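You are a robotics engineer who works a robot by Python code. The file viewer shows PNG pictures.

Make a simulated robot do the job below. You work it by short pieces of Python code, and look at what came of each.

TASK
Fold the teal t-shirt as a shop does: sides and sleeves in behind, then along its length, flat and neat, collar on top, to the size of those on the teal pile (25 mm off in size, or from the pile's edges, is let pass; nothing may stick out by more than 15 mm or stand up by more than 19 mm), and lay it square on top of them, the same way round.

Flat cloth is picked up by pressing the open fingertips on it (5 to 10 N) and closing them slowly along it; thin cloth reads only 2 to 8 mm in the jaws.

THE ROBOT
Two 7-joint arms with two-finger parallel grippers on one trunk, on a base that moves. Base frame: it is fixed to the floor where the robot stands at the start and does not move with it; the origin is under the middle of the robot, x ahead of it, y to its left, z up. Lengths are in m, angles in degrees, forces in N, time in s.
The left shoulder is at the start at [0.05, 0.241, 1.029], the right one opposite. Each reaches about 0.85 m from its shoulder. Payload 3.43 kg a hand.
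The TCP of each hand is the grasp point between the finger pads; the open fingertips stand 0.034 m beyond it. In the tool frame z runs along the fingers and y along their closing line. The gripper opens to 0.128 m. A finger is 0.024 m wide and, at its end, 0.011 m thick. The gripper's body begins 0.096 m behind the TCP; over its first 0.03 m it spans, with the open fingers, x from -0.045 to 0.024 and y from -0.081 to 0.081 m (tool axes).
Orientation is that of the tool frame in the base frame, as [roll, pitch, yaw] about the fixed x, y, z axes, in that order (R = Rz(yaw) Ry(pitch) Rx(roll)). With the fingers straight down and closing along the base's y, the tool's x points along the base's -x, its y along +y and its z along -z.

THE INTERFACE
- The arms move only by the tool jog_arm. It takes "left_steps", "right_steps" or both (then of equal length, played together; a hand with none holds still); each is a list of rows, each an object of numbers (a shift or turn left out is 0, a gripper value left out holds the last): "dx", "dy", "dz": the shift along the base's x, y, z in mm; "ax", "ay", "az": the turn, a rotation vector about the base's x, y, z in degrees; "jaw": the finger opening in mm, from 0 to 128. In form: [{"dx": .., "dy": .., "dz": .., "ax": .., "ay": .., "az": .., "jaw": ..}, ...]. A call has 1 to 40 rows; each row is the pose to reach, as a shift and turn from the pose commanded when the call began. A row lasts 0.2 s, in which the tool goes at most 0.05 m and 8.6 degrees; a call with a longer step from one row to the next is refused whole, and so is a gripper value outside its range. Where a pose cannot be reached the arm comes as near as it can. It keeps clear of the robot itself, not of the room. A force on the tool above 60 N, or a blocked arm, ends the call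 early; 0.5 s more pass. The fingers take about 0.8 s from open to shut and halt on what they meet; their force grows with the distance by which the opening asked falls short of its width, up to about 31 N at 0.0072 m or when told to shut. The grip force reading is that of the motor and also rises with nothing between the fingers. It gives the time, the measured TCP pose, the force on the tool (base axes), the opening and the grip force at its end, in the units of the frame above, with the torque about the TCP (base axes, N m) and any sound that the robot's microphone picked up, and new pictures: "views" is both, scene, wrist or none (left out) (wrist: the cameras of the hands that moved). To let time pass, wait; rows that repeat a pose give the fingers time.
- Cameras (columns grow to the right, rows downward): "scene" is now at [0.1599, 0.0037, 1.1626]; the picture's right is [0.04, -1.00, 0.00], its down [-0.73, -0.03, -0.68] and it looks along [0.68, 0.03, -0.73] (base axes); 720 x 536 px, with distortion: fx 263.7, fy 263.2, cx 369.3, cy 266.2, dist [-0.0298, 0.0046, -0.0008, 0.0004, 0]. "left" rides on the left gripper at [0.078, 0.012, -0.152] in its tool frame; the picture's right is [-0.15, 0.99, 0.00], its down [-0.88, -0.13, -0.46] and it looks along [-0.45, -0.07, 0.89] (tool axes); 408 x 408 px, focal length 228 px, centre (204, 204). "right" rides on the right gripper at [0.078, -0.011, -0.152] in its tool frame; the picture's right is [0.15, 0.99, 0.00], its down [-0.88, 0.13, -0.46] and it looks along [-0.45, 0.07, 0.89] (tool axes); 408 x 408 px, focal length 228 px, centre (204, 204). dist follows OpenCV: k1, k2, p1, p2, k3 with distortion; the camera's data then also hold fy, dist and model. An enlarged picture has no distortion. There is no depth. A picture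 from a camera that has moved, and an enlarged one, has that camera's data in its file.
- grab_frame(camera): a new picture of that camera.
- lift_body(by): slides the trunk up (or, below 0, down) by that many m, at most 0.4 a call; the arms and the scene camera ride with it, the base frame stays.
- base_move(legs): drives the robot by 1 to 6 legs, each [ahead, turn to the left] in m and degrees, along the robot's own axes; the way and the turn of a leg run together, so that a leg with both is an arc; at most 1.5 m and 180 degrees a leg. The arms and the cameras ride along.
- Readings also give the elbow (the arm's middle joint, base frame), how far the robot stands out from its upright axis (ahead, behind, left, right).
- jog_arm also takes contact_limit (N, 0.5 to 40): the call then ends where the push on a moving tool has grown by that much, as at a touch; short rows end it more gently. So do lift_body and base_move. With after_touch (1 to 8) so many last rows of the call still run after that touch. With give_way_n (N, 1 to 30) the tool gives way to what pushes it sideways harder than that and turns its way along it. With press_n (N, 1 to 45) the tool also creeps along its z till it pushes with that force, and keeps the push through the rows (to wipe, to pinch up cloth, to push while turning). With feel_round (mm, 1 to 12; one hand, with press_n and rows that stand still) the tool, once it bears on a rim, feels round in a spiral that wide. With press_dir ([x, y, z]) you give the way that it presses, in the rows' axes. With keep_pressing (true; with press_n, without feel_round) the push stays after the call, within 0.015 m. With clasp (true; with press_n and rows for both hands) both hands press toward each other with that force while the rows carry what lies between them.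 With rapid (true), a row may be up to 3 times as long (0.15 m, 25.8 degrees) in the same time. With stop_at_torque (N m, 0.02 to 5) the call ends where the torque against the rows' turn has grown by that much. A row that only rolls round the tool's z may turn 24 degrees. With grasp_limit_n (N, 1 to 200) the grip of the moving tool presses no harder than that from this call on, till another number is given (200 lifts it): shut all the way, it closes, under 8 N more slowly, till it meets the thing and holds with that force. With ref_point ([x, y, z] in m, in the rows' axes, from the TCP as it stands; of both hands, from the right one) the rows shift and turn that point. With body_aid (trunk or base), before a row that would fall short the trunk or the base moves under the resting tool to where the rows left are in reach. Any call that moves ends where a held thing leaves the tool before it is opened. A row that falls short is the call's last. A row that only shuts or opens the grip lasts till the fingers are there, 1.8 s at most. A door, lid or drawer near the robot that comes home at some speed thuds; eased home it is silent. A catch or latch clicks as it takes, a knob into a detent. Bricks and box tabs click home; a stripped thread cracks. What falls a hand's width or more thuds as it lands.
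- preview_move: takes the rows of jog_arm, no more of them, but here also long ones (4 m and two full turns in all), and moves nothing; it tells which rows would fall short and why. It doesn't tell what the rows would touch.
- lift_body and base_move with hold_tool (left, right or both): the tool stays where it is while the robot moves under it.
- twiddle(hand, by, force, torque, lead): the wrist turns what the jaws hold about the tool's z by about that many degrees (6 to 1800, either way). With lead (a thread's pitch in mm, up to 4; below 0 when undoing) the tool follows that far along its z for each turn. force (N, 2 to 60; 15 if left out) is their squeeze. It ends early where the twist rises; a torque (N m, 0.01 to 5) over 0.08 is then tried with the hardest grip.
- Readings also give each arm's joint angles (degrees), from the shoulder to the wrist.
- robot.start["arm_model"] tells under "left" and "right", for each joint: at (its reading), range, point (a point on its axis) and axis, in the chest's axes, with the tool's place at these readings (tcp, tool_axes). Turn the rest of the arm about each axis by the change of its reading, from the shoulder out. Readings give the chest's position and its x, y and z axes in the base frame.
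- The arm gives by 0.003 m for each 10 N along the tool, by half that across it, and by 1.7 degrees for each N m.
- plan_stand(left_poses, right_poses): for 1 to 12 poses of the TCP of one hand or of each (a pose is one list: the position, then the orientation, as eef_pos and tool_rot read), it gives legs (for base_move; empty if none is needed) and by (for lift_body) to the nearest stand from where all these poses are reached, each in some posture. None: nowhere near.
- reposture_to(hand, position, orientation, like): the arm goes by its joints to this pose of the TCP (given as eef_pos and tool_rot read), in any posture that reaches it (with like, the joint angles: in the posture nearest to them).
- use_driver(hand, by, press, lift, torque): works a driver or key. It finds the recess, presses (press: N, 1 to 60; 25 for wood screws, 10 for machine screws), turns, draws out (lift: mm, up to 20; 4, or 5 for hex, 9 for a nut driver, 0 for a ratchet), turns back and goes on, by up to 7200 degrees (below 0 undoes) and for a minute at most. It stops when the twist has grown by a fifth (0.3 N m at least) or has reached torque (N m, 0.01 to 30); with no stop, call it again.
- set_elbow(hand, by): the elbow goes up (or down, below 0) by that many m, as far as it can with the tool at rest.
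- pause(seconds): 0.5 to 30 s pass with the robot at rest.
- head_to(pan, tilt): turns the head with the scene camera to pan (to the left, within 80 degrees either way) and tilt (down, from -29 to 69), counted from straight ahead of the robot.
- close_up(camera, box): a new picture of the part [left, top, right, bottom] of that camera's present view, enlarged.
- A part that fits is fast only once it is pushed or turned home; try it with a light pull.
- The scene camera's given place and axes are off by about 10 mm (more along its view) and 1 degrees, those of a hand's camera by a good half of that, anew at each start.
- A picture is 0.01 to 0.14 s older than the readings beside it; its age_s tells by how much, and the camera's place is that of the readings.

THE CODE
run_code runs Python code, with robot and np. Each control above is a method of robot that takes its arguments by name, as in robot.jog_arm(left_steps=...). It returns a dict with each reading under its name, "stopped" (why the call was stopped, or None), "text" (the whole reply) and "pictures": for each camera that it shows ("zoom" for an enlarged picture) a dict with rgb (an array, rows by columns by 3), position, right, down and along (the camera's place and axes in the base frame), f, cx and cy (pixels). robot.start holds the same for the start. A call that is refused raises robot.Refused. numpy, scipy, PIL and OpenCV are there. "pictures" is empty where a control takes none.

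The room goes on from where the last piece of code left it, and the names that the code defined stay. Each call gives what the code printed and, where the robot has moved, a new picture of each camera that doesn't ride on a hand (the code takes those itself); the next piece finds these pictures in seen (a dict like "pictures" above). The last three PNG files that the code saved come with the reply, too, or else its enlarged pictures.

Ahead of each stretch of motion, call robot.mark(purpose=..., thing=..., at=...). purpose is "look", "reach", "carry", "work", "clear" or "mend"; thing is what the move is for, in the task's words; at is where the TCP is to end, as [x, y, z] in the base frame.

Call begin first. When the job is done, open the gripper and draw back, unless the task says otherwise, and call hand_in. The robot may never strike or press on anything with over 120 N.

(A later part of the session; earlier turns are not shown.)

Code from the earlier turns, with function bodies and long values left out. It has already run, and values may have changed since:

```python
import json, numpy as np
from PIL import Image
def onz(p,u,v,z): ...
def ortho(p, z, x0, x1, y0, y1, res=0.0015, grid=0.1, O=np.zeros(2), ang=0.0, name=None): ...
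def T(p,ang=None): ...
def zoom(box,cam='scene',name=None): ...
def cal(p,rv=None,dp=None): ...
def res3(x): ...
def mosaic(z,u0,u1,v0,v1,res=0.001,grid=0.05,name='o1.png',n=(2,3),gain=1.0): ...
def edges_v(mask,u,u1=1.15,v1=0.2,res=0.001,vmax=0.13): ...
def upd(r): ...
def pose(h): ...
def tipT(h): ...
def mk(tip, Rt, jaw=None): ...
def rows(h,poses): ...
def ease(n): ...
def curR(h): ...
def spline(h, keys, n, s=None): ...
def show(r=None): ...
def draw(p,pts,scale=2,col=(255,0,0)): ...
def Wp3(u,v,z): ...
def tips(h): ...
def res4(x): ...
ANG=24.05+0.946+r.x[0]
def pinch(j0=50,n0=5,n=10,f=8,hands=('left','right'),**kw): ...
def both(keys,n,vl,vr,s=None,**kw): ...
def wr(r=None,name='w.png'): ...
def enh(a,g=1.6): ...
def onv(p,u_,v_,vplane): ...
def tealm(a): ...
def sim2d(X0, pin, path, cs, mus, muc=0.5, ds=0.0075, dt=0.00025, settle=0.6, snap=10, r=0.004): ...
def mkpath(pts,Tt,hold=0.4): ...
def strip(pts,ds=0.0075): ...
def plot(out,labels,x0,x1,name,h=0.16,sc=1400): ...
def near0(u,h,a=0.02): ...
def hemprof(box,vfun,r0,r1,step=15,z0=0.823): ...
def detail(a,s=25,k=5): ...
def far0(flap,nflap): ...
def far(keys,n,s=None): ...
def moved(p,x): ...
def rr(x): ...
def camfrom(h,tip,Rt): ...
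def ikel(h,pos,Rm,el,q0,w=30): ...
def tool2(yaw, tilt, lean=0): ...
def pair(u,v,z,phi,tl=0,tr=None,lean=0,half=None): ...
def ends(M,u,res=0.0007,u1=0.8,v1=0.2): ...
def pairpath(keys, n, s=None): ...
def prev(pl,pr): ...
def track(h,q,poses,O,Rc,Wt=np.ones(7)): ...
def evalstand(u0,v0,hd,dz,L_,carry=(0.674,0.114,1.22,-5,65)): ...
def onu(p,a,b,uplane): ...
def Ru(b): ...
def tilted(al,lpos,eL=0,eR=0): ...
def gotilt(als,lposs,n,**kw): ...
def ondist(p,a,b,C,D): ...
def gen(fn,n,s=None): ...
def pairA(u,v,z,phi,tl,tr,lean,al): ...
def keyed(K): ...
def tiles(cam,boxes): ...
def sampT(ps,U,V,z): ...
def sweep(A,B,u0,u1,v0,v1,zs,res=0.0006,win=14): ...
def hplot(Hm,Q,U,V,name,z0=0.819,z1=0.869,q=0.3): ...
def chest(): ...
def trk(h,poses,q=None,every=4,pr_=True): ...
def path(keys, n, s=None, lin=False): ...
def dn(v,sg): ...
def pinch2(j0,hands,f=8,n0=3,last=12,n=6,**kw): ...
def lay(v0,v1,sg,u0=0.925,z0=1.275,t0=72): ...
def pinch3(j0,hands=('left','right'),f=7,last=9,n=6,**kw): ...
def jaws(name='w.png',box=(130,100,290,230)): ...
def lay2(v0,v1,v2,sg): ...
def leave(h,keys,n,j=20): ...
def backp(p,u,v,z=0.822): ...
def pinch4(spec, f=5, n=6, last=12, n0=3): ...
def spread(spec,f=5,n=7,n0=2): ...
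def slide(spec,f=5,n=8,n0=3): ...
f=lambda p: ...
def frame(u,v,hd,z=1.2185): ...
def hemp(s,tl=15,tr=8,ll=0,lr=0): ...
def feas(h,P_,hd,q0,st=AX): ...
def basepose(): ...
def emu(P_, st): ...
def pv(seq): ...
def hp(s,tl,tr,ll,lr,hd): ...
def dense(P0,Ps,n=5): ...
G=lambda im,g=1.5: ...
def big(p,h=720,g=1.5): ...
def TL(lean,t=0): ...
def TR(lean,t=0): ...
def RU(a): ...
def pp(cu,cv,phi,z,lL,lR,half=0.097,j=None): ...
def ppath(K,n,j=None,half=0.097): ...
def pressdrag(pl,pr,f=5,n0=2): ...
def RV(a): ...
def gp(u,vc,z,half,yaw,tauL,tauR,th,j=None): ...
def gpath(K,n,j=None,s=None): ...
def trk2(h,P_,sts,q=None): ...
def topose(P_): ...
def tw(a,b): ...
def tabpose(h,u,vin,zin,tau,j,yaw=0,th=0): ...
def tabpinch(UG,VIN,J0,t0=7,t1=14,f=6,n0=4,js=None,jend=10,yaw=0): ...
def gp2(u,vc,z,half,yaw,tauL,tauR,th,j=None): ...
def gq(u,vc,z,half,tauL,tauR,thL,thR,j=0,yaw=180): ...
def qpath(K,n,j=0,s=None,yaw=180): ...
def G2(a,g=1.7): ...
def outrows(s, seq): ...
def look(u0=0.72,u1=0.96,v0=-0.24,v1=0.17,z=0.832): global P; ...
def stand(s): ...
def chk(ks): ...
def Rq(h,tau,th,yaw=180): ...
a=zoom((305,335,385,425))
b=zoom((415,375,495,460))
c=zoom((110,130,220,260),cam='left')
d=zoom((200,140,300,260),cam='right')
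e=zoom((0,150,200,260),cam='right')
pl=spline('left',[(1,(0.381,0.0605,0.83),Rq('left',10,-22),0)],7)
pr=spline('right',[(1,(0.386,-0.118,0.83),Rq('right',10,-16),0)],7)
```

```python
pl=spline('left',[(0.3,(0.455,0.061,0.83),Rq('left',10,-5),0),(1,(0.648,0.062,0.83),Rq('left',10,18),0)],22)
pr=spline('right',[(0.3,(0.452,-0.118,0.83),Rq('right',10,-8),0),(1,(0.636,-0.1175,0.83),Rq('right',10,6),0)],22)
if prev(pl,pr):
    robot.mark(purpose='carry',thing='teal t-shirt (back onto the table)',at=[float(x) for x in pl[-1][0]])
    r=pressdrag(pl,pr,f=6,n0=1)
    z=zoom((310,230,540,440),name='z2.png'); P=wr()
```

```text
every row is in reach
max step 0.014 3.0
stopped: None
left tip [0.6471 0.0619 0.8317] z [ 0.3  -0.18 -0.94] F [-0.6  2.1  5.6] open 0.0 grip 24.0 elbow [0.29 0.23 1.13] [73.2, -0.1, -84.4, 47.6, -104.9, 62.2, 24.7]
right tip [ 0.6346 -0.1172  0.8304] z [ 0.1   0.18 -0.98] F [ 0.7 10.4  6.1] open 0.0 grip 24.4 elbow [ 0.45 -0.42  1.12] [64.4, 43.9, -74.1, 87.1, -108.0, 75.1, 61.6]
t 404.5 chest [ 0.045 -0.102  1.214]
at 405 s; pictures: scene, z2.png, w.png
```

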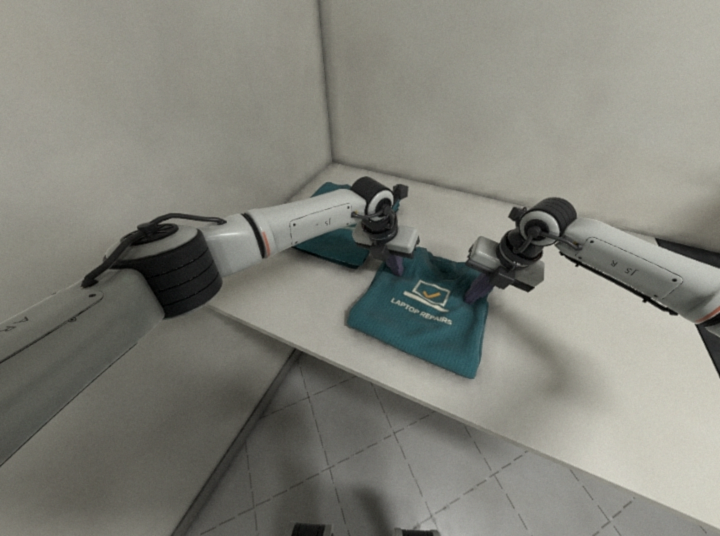

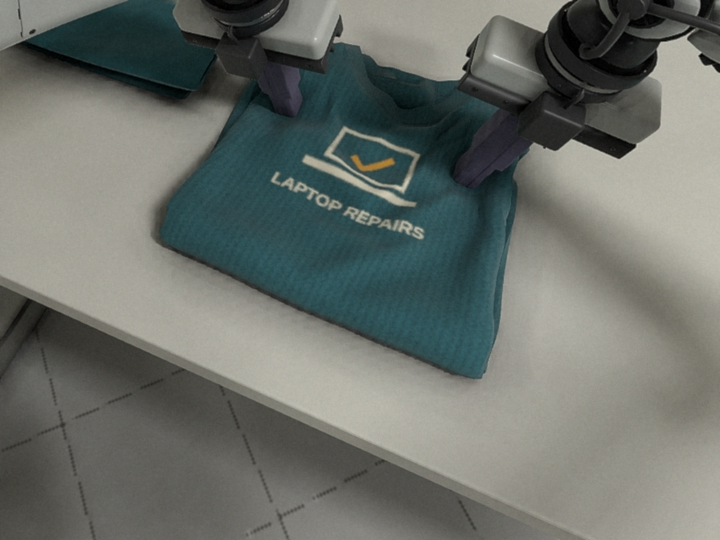

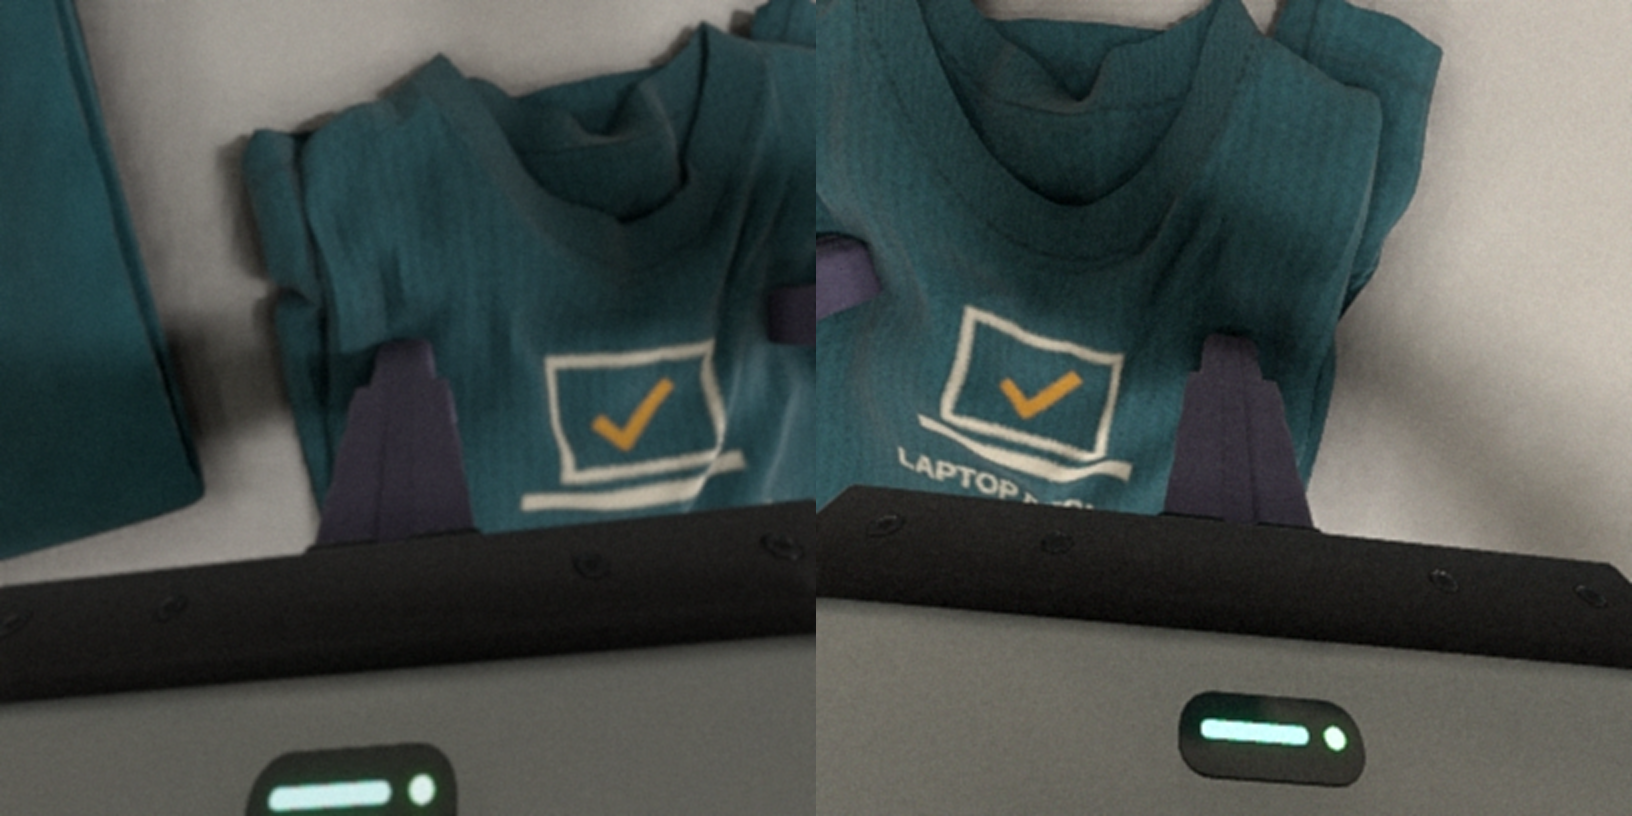

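```python
_=mosaic(0.835,0.38,0.82,-0.25,0.19,res=0.0005,gain=1.7,name='o2.png')
ims=[ortho(P[h],0.835,0.55,0.82,-0.24,0.17,res=0.0005,grid=0.05,ang=ANG) for h in('left','right')]
Image.fromarray(G2(np.vstack(ims))).save('o1.png')
L_,R_=P['left'],P['right']
for nme,a,b in [('scrTL',(546,358),(968,308)),('scrTR',(712,343),(1123,355)),('scrBL',(565,482),(943,417)),('scrBR',(715,445),(1101,450)),('tick',(627,450),(1028,417)),('baseL',(523,502),(920,418)),('baseR',(745,461),(1131,470)),('neck',(622,222),(1072,206))]:
    X,e=tw(a,b); print(nme,T(X).round(3),e)
```

```text
scrTL [0.643 0.001 0.836] [0.0, 0.0]
scrTR [ 0.635 -0.075  0.84 ] [0.0017, 0.0017]
scrBL [0.591 0.007 0.848] [0.0015, 0.0015]
scrBR [ 0.589 -0.069  0.843] [0.0017, 0.0017]
tick [ 0.595 -0.029  0.838] [0.0018, 0.0018]
baseL [0.583 0.025 0.842] [0.0015, 0.0015]
baseR [ 0.579 -0.083  0.841] [0.0035, 0.0035]
neck [ 0.693 -0.045  0.832] [0.001, 0.001]
at 405 s; pictures: o2.png, o1.png
```

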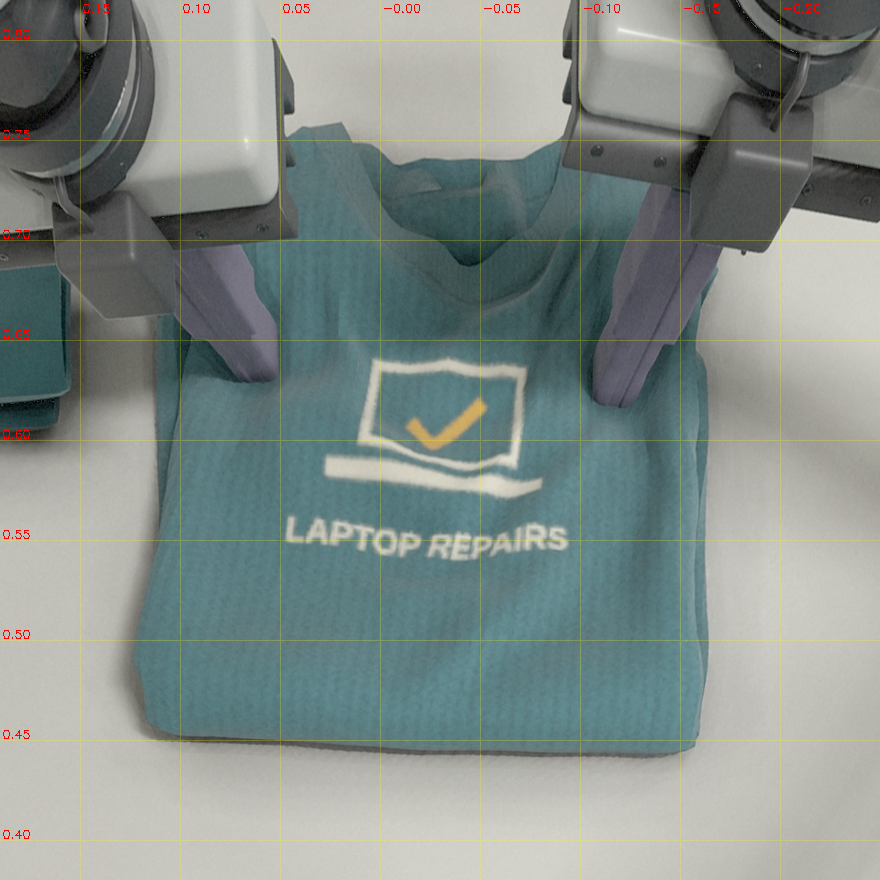

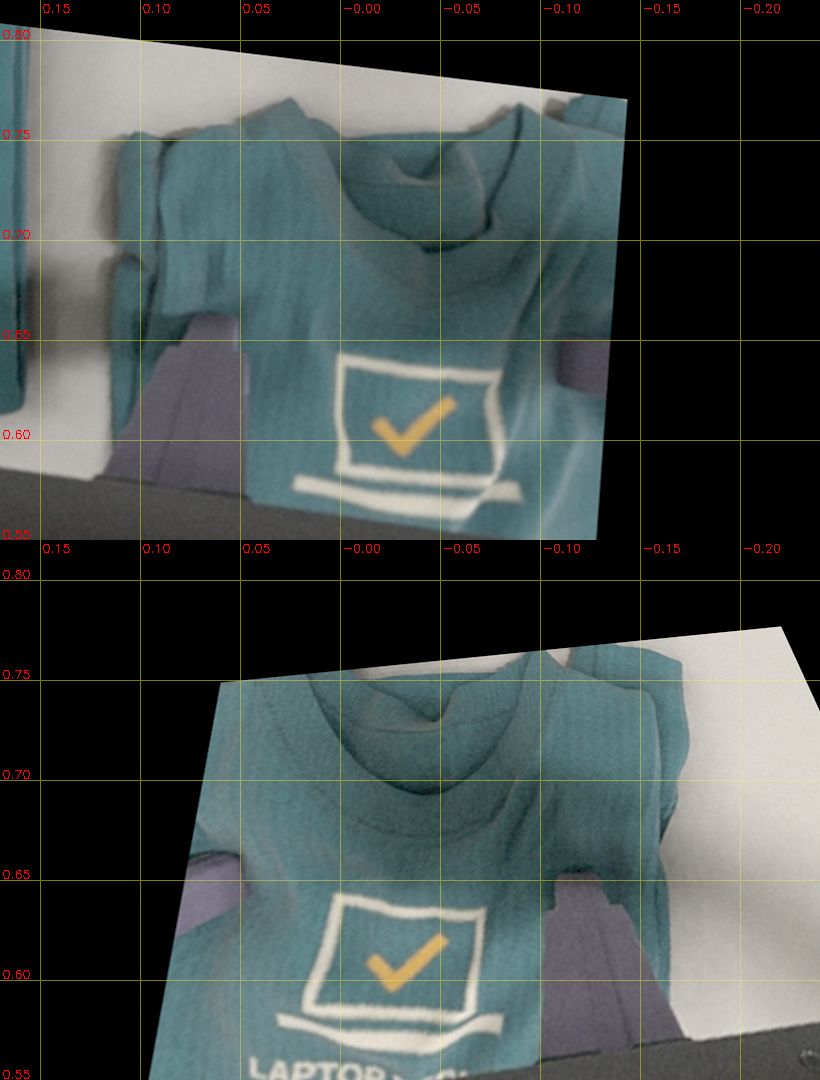

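```python
a=zoom((335,285,400,345)); b=zoom((435,325,505,390))
Image.fromarray(G2(np.hstack([a['rgb'],b['rgb']]),2.0)).save('z.png')
c=zoom((335,270,505,395)); Image.fromarray(G2(c['rgb'],2.0)).resize((1440,1080),Image.LANCZOS).save('z2.png')
print(T(cal(c)['position']))
```

```text
[ 0.2060302  -0.03693763  1.33881708]
at 405 s; pictures: z.png, z2.png
```

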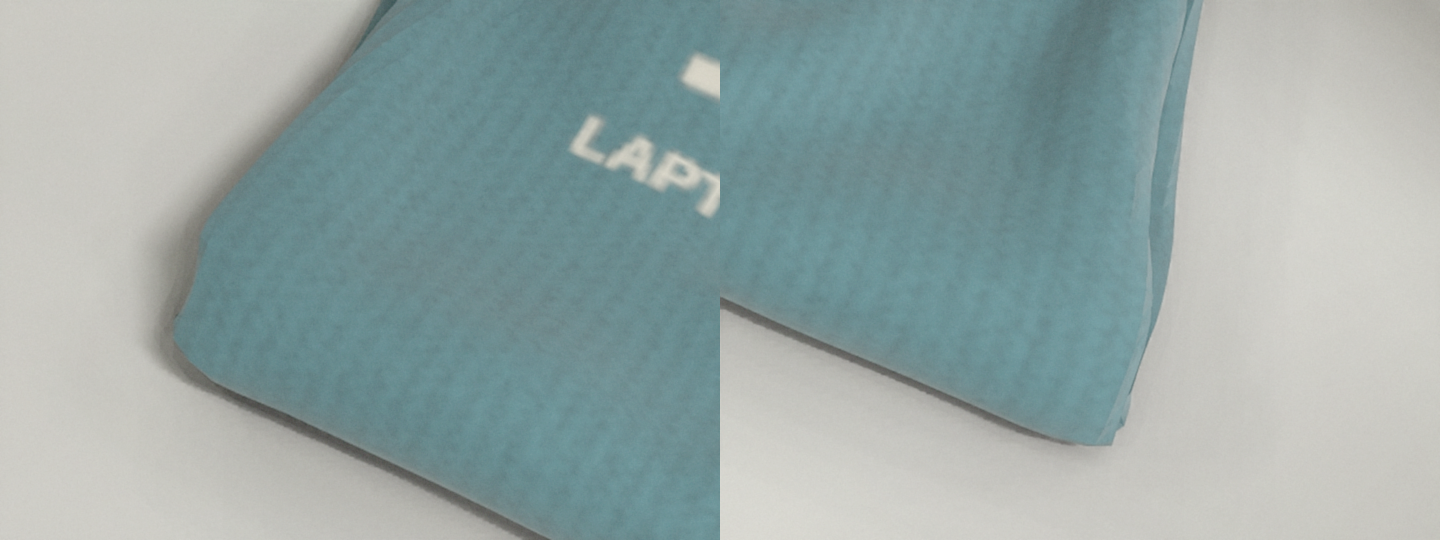

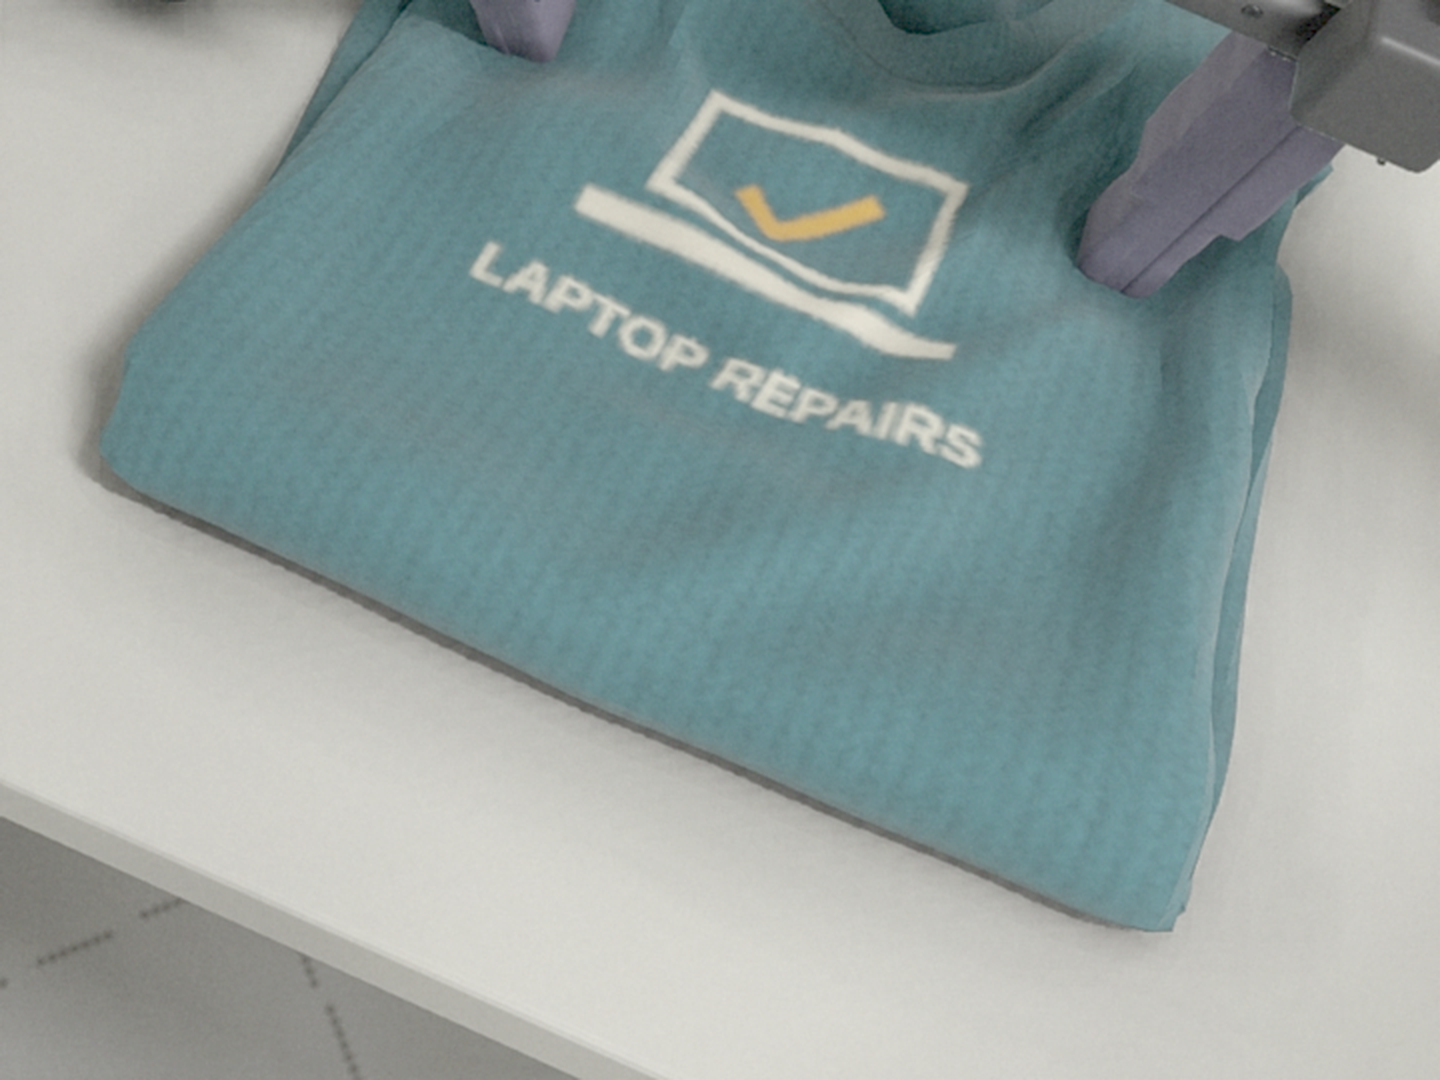

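```python
tL,tR=tipT('left'),tipT('right'); RL,RR=curR('left'),curR('right')
n=14
pl=spline('left',[(0.2,tL+[0,0,0.035],RL,0),(0.5,tL+[-0.08,0.01,0.075],Rq('left',14,12),0),(1,(0.44,0.085,0.915),Rq('left',20,5),0)],n)
pr=spline('right',[(0.2,tR+[0,0,0.035],Rq('right',15,6),0),(0.5,tR+[-0.07,-0.04,0.06],Rq('right',36,4),0),(1,(0.465,-0.235,0.88),Rq('right',64,0),0)],n)
if prev(pl,pr):
    robot.mark(purpose='look',thing='teal t-shirt (near fold, from the side)',at=[float(x) for x in pr[-1][0]])
    r=robot.jog_arm(left_steps=rows('left',pl),right_steps=rows('right',pr)); show(r)
    P=wr(); z=zoom((310,230,540,440),name='z2.png')
```

```text
every row is in reach
max step 0.032 6.3
stopped: None
left tip [0.4406 0.0856 0.9108] z [ 0.08 -0.34 -0.94] F [2.7 2.  2.3] open 0.0 grip 24.6 elbow [0.19 0.38 1.14] [73.5, 33.5, -78.4, 102.0, -92.5, 77.3, 44.2]
right tip [ 0.4666 -0.2343  0.8778] z [ 0.    0.9  -0.44] F [5.2 9.7 4.5] open 0.0 grip 24.2 elbow [ 0.3  -0.6   1.21] [24.4, 92.9, -71.4, 106.7, -4.4, 43.2, -39.5]
t 408.0 chest [ 0.047 -0.102  1.214]
at 408 s; pictures: scene, w.png, z2.png
```

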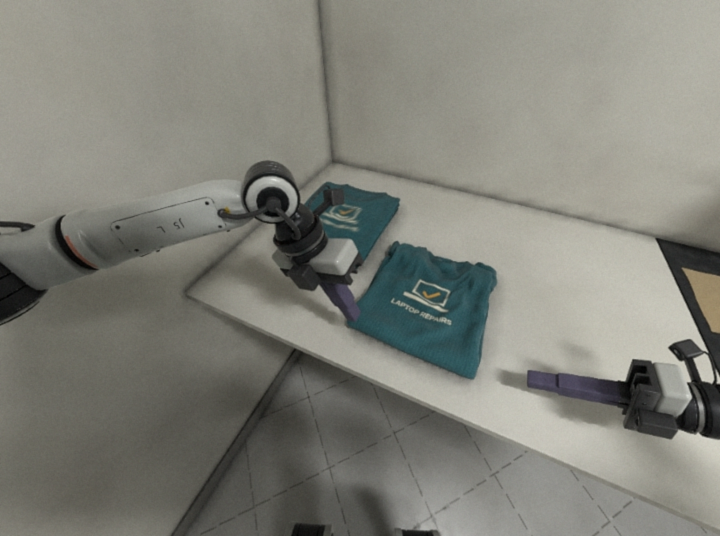

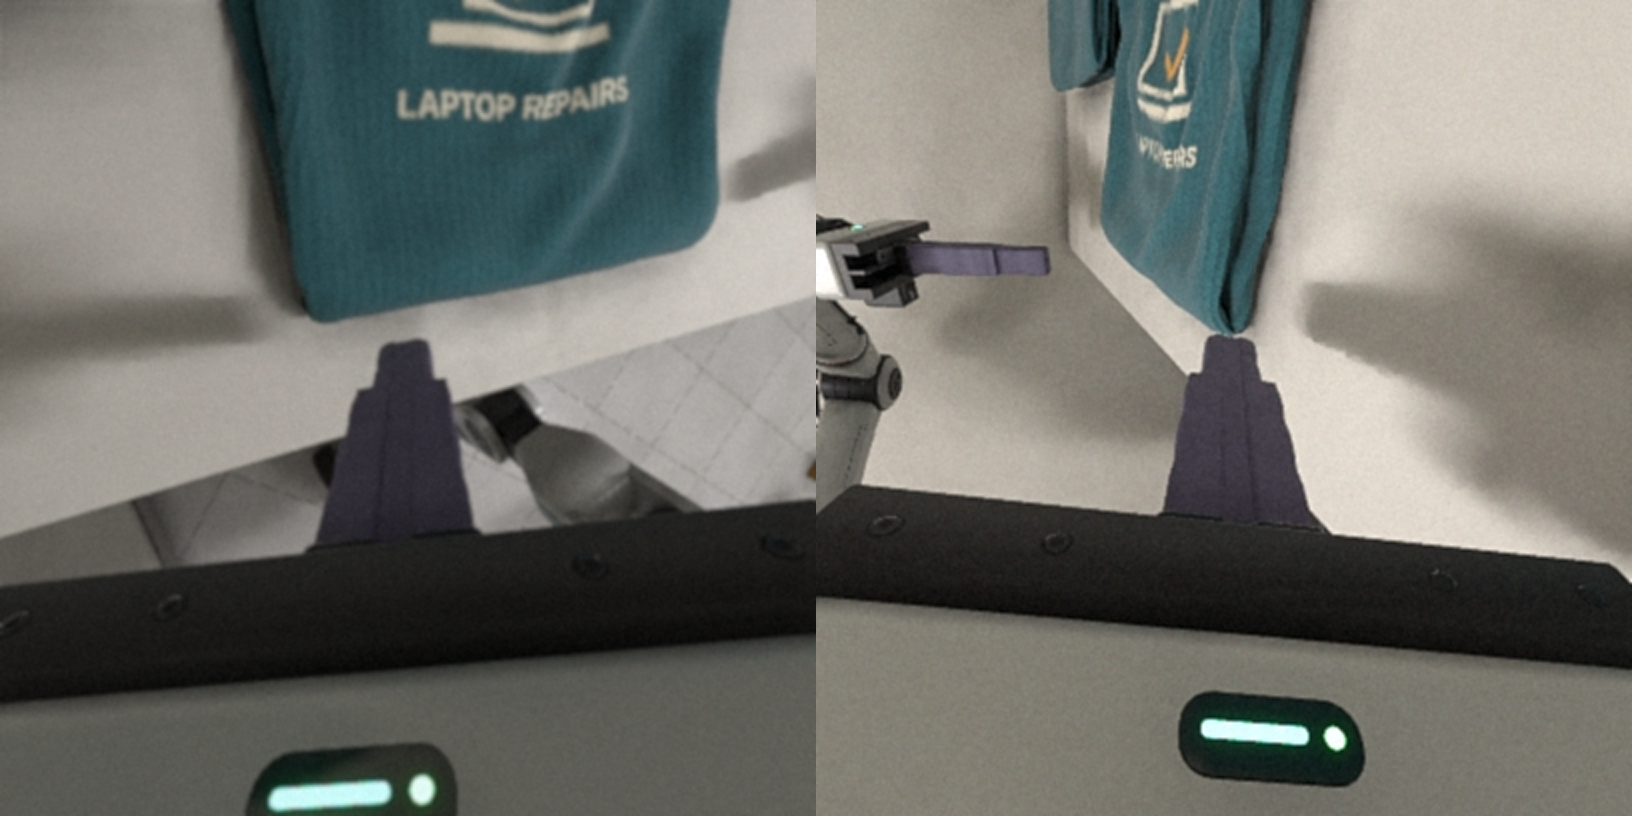

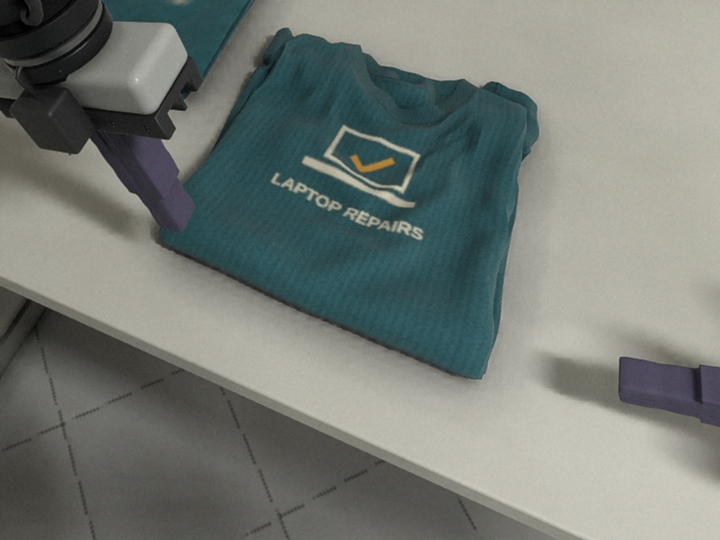

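```python
a=zoom((130,50,260,180),cam='right'); b=zoom((110,0,260,110),cam='right')
Image.fromarray(G2(np.hstack([np.rot90(a['rgb'],-1),np.rot90(b['rgb'],-1)]),2.0)).resize((1632,816),Image.LANCZOS).save('z.png')
_=mosaic(0.835,0.38,1.02,-0.25,0.48,res=0.0006,gain=1.7,name='o2.png')
L_,R_=P['left'],P['right']
print(T(L_['position']).round(3),T(R_['position']).round(3))
for px in [(318,322),(500,292),(690,250)]: print('near edge (L cam)',[T(onz(L_,px[0]/2,px[1]/2,z)).round(3) for z in (0.825,0.835)])
for nme,a_,b_ in [('S',(628,92),(1192,160)),('baseR',(608,34),(1187,114))]:
    X,e=tw(a_,b_); print(nme,T(X).round(3),e)
```

```text
[0.502 0.139 1.096] [ 0.544 -0.397  0.971]
near edge (L cam) [array([0.459, 0.11 , 0.825]), array([0.46 , 0.111, 0.835])]
near edge (L cam) [array([ 0.451, -0.01 ,  0.825]), array([ 0.452, -0.004,  0.835])]
near edge (L cam) [array([ 0.448, -0.168,  0.825]), array([ 0.45 , -0.157,  0.835])]
S [ 0.549 -0.093  0.845] [0.0003, 0.0003]
baseR [ 0.576 -0.079  0.845] [0.0012, 0.0012]
at 408 s; pictures: z.png, o2.png
```

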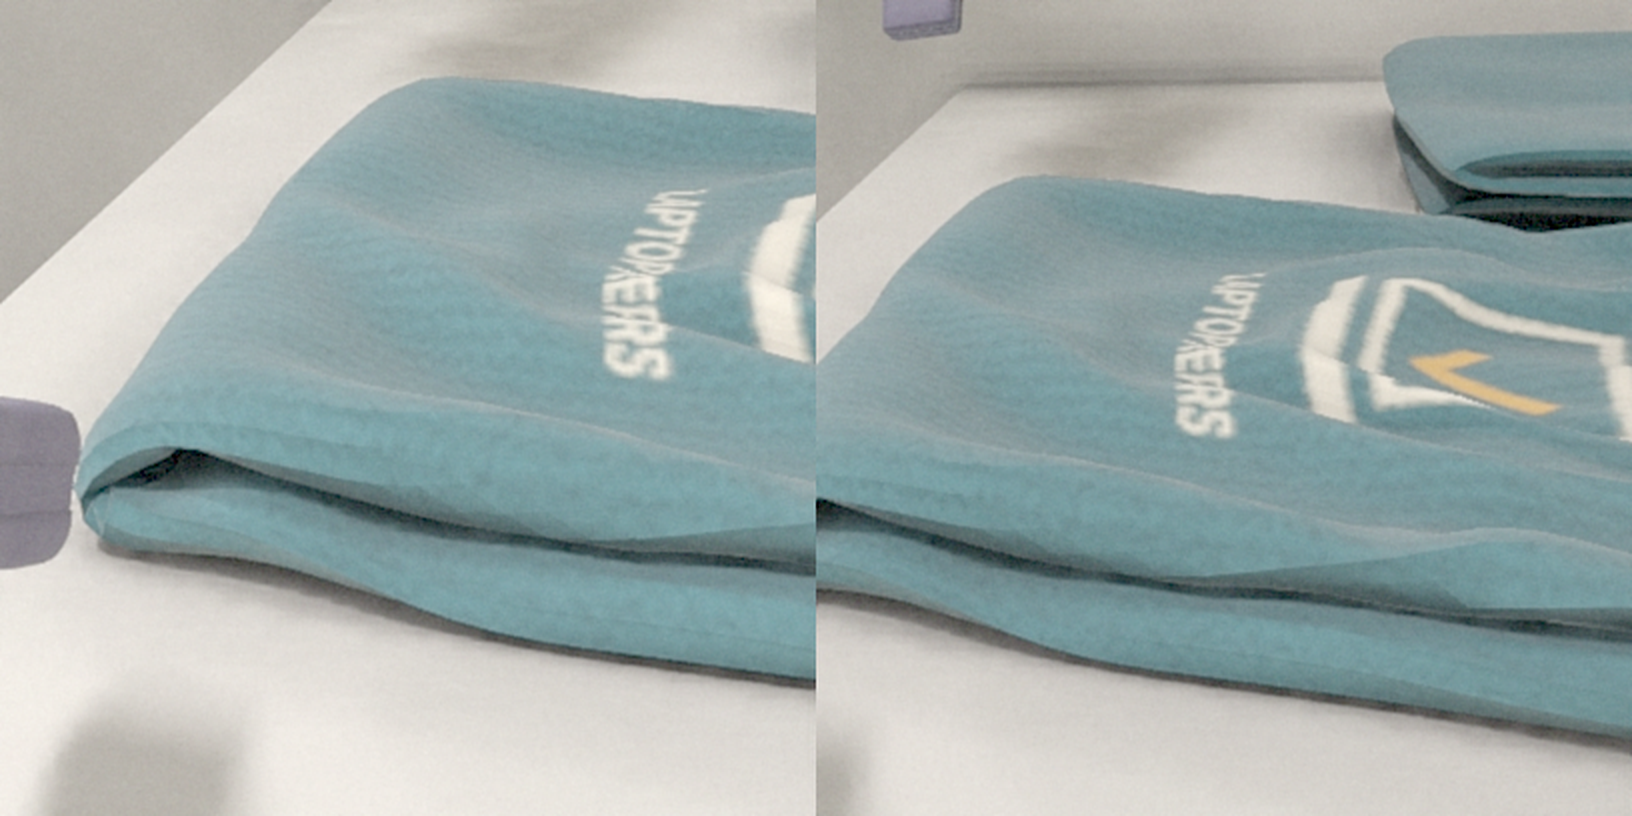

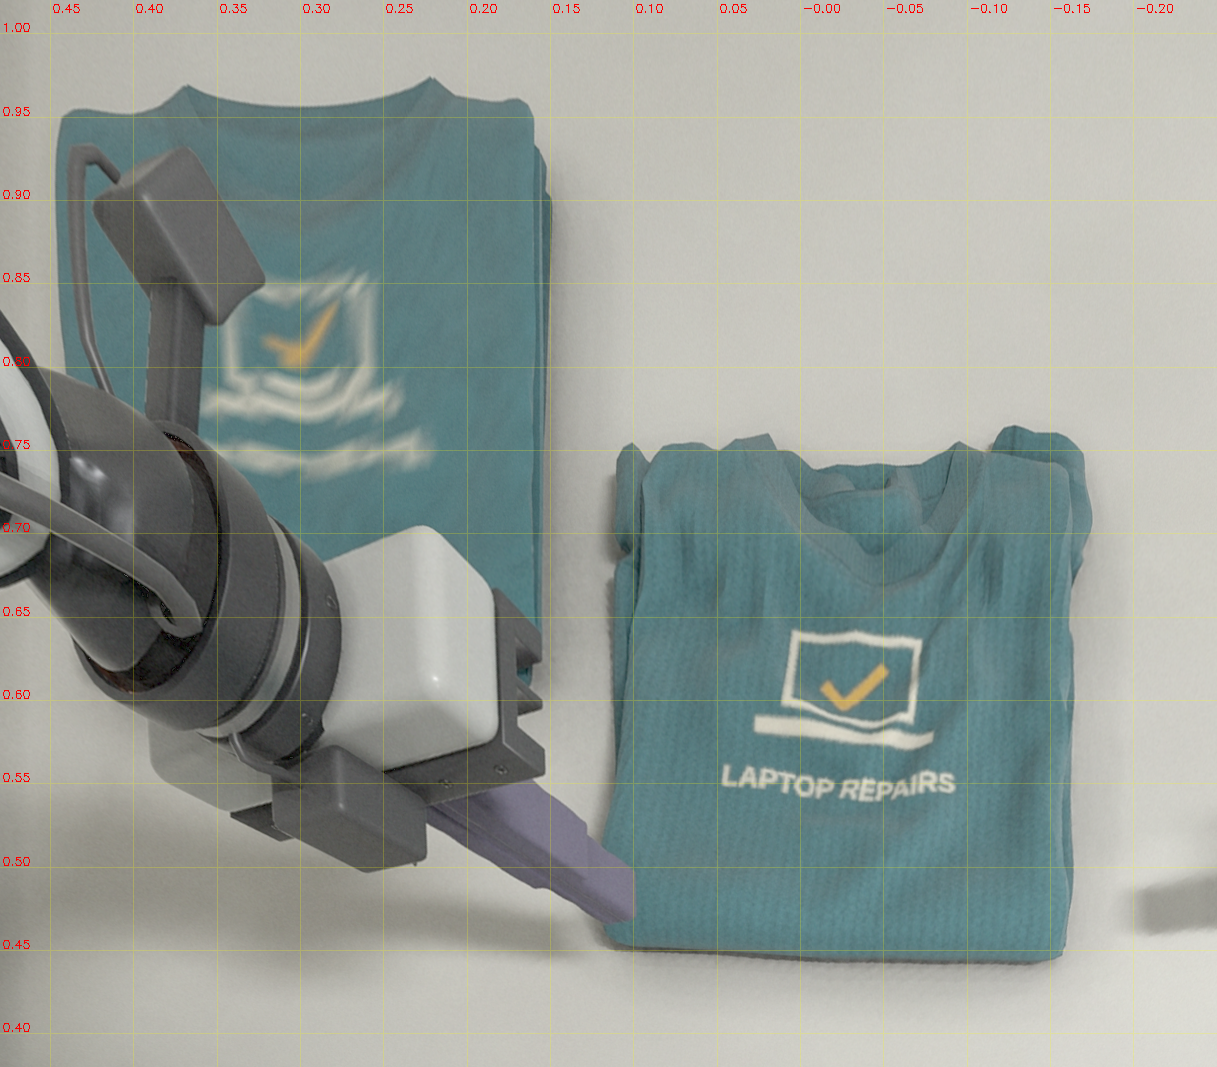

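```python
A_=tiles('scene',[(x,y,x+70,y+52) for x in (345,385,425) for y in (235,275,315,345)])
B_=tiles('left',[(x,y,x+100,y+100) for x in (100,185,270) for y in (0,75)])
zs=np.arange(0.822,0.872,0.001)
Hm,Q,U,V=sweep(A_,B_,0.44,0.66,-0.18,0.13,zs,res=0.0005,win=16)
hplot(Hm,Q,U,V,'h.png',q=0.25)
z1=zoom((375,232,505,330)); Image.fromarray(G2(z1['rgb'],2.0)).resize((1440,1080),Image.LANCZOS).save('z2.png')
```

```text
at 408 s; pictures: h.png, z2.png
```

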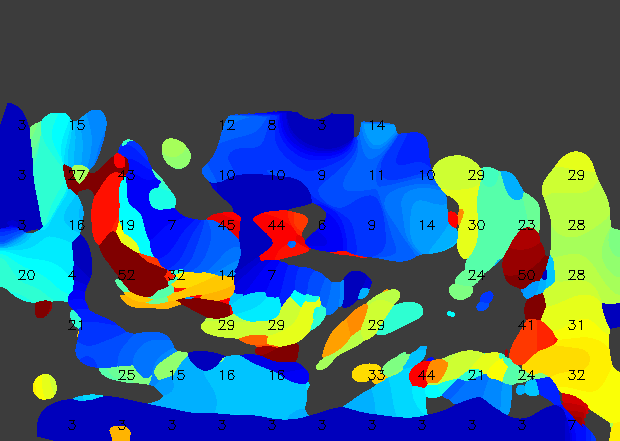

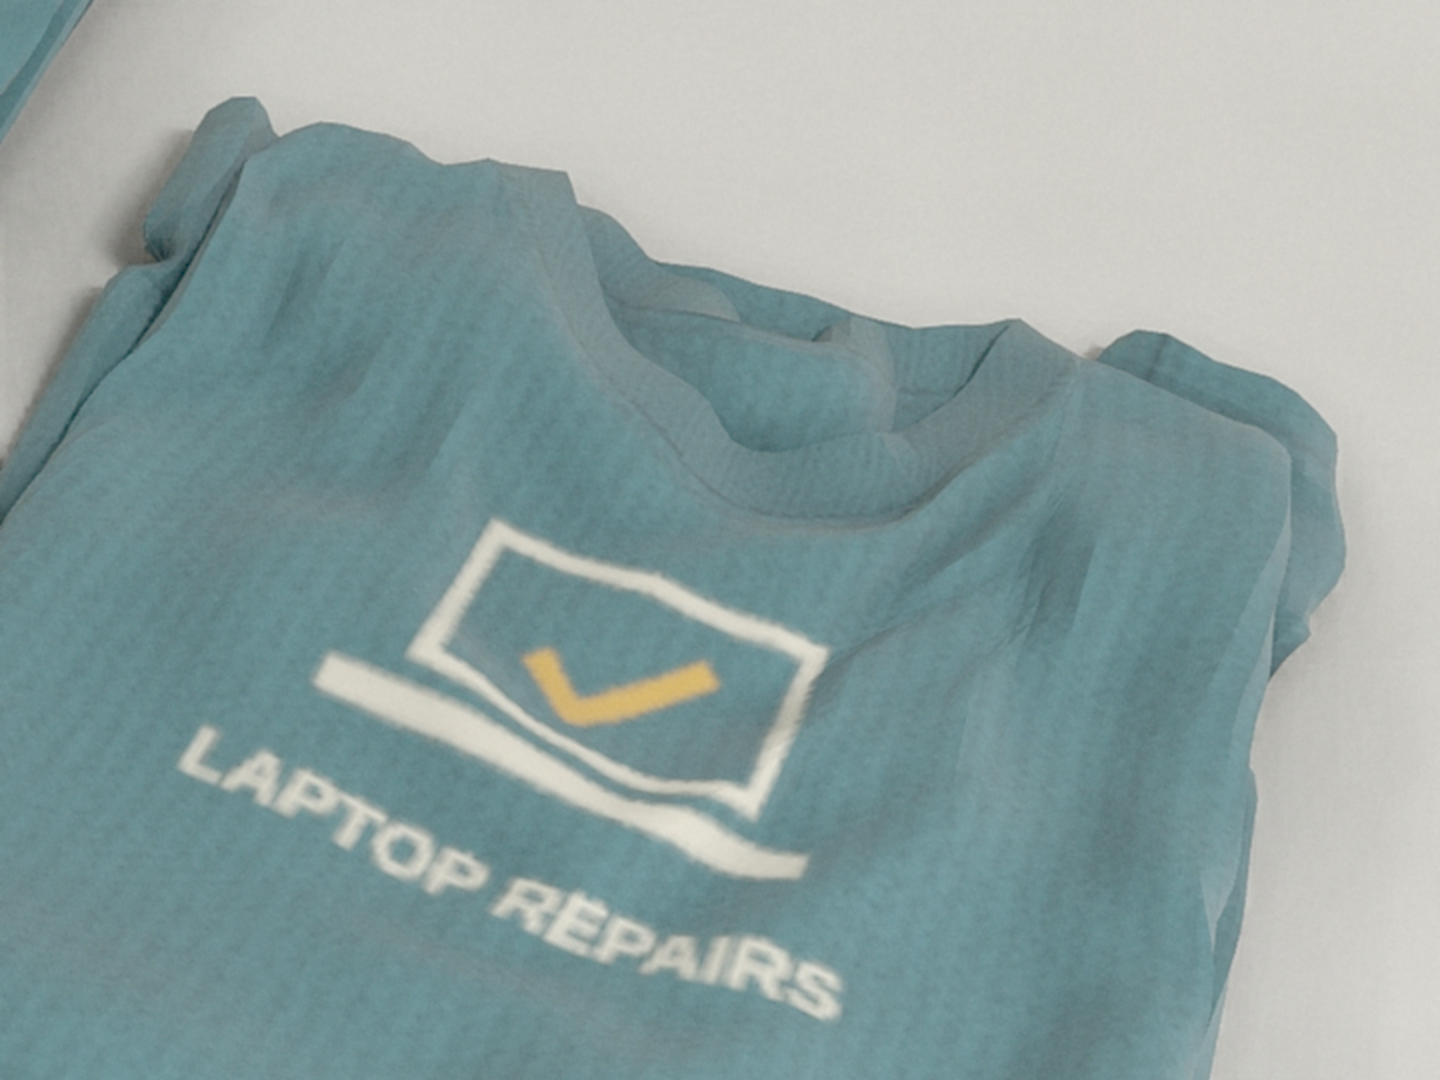

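```python
n=14
pl=spline('left',[(0.6,(0.56,0.07,0.90),Rq('left',13,10),0),(1,(0.595,0.062,0.842),Rq('left',10,11),0)],n)
pr=spline('right',[(0.45,(0.54,-0.17,0.90),Rq('right',34,2),0),(0.8,(0.585,-0.118,0.875),Rq('right',13,0),0),(1,(0.59,-0.113,0.84),Rq('right',10,0),0)],n)
if prev([pose('left')+(0,)]+pl,[pose('right')+(0,)]+pr):
    robot.mark(purpose='mend',thing='teal t-shirt (too short after the flip)',at=[float(x) for x in pl[-1][0]])
    r=robot.jog_arm(left_steps=rows('left',pl),right_steps=rows('right',pr)); show(r)
```

```text
every row is in reach
max step 0.024 5.7
stopped: None
left tip [0.5955 0.0617 0.8423] z [ 0.18 -0.18 -0.97] F [1.9 0.5 0.2] open 0.0 grip 23.7 elbow [0.28 0.25 1.13] [74.3, 5.1, -84.5, 58.8, -102.3, 70.9, 31.0]
right tip [ 0.5905 -0.1123  0.8396] z [ 0.    0.18 -0.98] F [ 1.8 12.8  1.3] open 0.0 grip 24.3 elbow [ 0.45 -0.42  1.1 ] [59.7, 43.8, -66.9, 92.5, -107.1, 82.8, 64.8]
t 411.2 chest [ 0.047 -0.102  1.215]
at 411 s; pictures: scene
```

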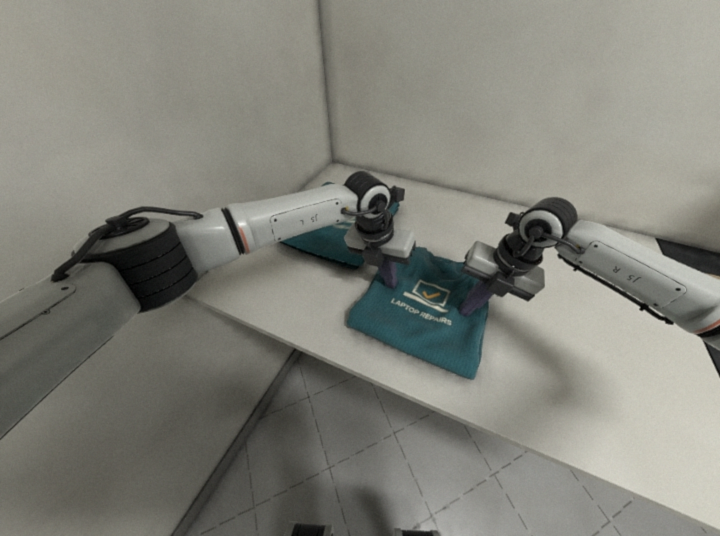

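```python
pl=spline('left',[(1,(0.406,0.062,0.83),Rq('left',10,2),0)],15)
pr=spline('right',[(1,(0.402,-0.1125,0.83),Rq('right',10,-8),0)],15)
robot.mark(purpose='mend',thing='teal t-shirt (too short after the flip)',at=[float(x) for x in pl[-1][0]])
r=pressdrag(pl,pr,f=5.5,n0=4)
z=zoom((290,270,540,460),name='z2.png'); P=wr()
```

```text
stopped: None
left tip [0.407  0.062  0.8303] z [ 0.05 -0.17 -0.98] F [4.  0.9 5.5] open 0.0 grip 23.7 elbow [0.22 0.35 1.12] [70.0, 26.4, -88.7, 104.2, -106.2, 77.4, 56.9]
right tip [ 0.4016 -0.113   0.8304] z [-0.14  0.17 -0.98] F [ 2.2 12.9  6.3] open 0.0 grip 24.0 elbow [ 0.42 -0.46  1.08] [49.4, 49.7, -69.1, 123.7, -109.3, 84.3, 89.6]
t 415.6 chest [ 0.046 -0.102  1.215]
at 416 s; pictures: scene, z2.png, w.png
```

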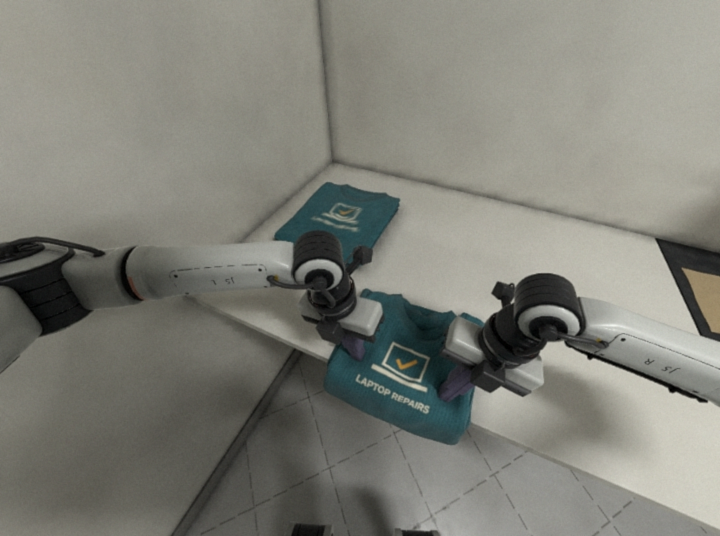

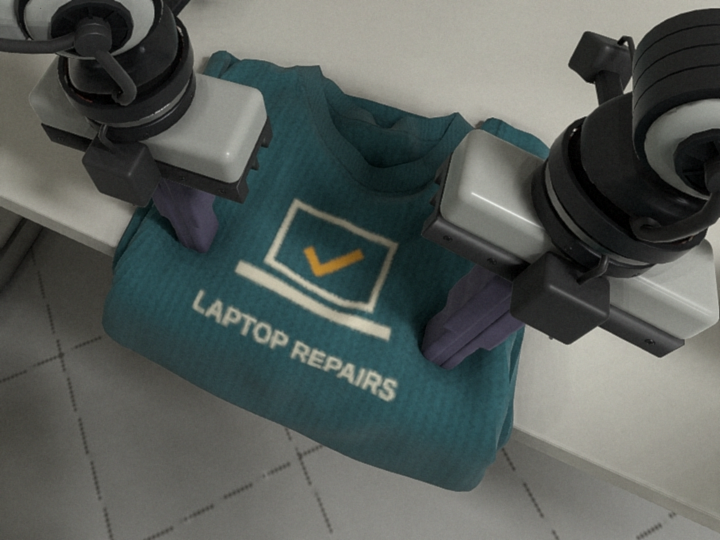

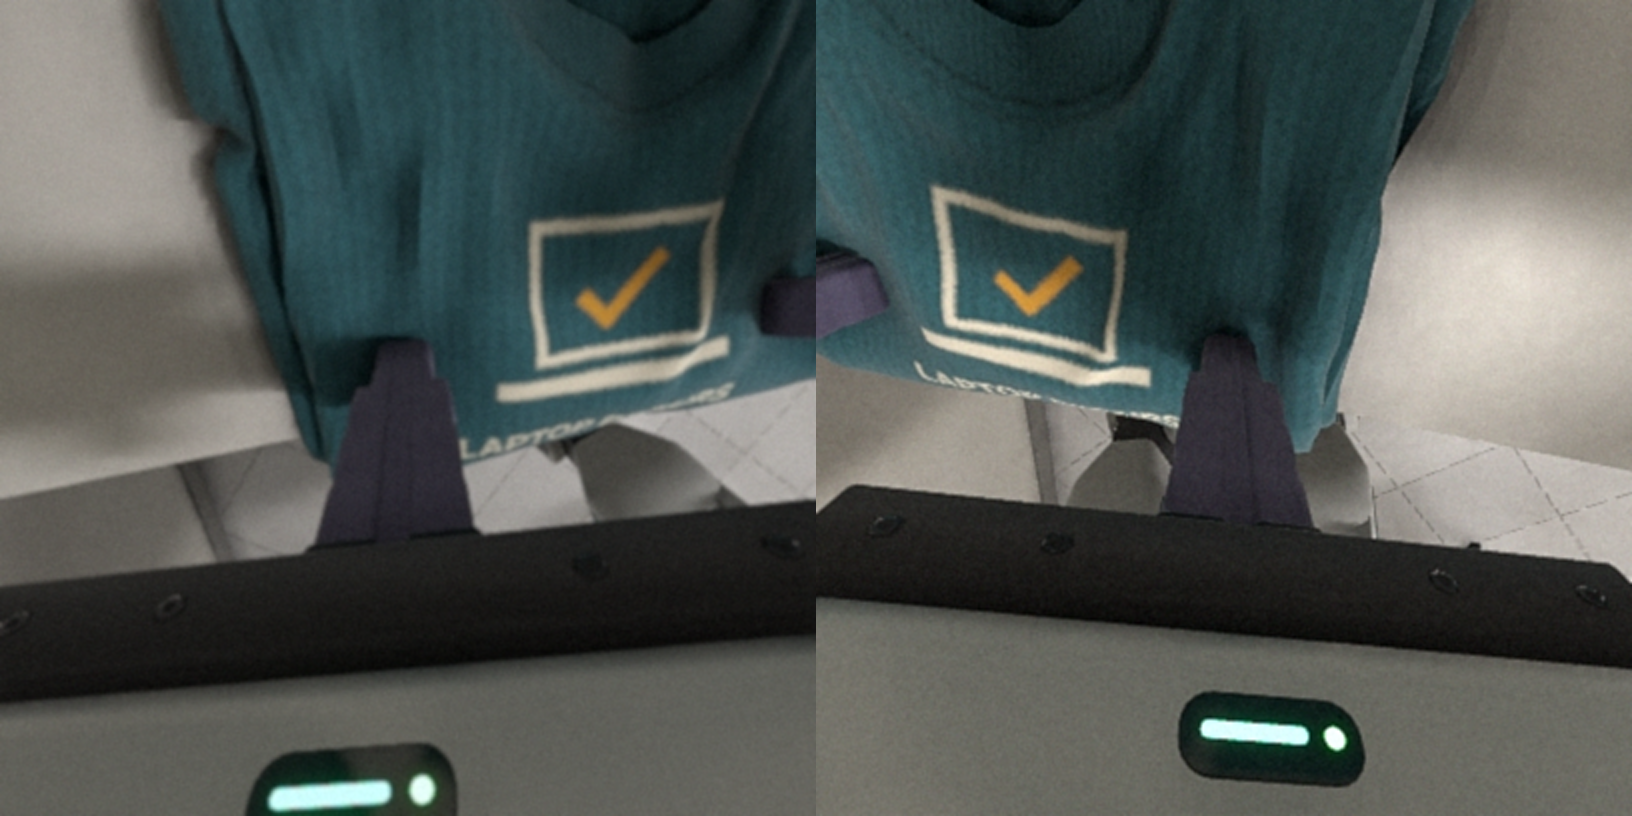

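```python
tL,tR=tipT('left'),tipT('right'); RL,RR=curR('left'),curR('right')
n=11
pl=spline('left',[(0.25,tL+[0,0,0.035],RL,0),(0.6,(0.48,0.05,0.895),Rq('left',15,8),0),(1,(0.555,0.036,0.885),Rq('left',20,14),0)],n)
pr=spline('right',[(0.25,tR+[0,0,0.035],RR,0),(0.6,(0.478,-0.108,0.895),Rq('right',15,4),0),(1,(0.553,-0.10,0.885),Rq('right',20,14),0)],n)
if prev([pose('left')+(0,)]+pl,[pose('right')+(0,)]+pr):
    robot.mark(purpose='reach',thing='teal t-shirt (collar tips)',at=[float(x) for x in pl[-1][0]])
    r=robot.jog_arm(left_steps=rows('left',pl),right_steps=rows('right',pr)); show(r)
    P=wr()
    ims=[ortho(P[h],0.828,0.47,0.65,-0.22,0.16,res=0.0004,grid=0.05,ang=ANG) for h in('left','right')]
    Image.fromarray(G2(np.vstack(ims))).save('o1.png')
```

```text
every row is in reach
max step 0.031 4.2
stopped: None
left tip [0.5542 0.0367 0.8817] z [ 0.21 -0.34 -0.91] F [0.2 2.4 0.4] open 0.0 grip 24.7 elbow [0.25 0.31 1.13] [72.2, 16.3, -79.7, 78.9, -99.9, 68.9, 36.0]
right tip [ 0.5535 -0.1006  0.8837] z [ 0.22  0.34 -0.91] F [ 1.8 11.2  2.5] open 0.0 grip 23.8 elbow [ 0.41 -0.48  1.11] [52.7, 55.0, -62.3, 118.7, -119.1, 74.0, 76.8]
t 418.6 chest [ 0.047 -0.102  1.215]
at 419 s; pictures: scene, w.png, o1.png
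```

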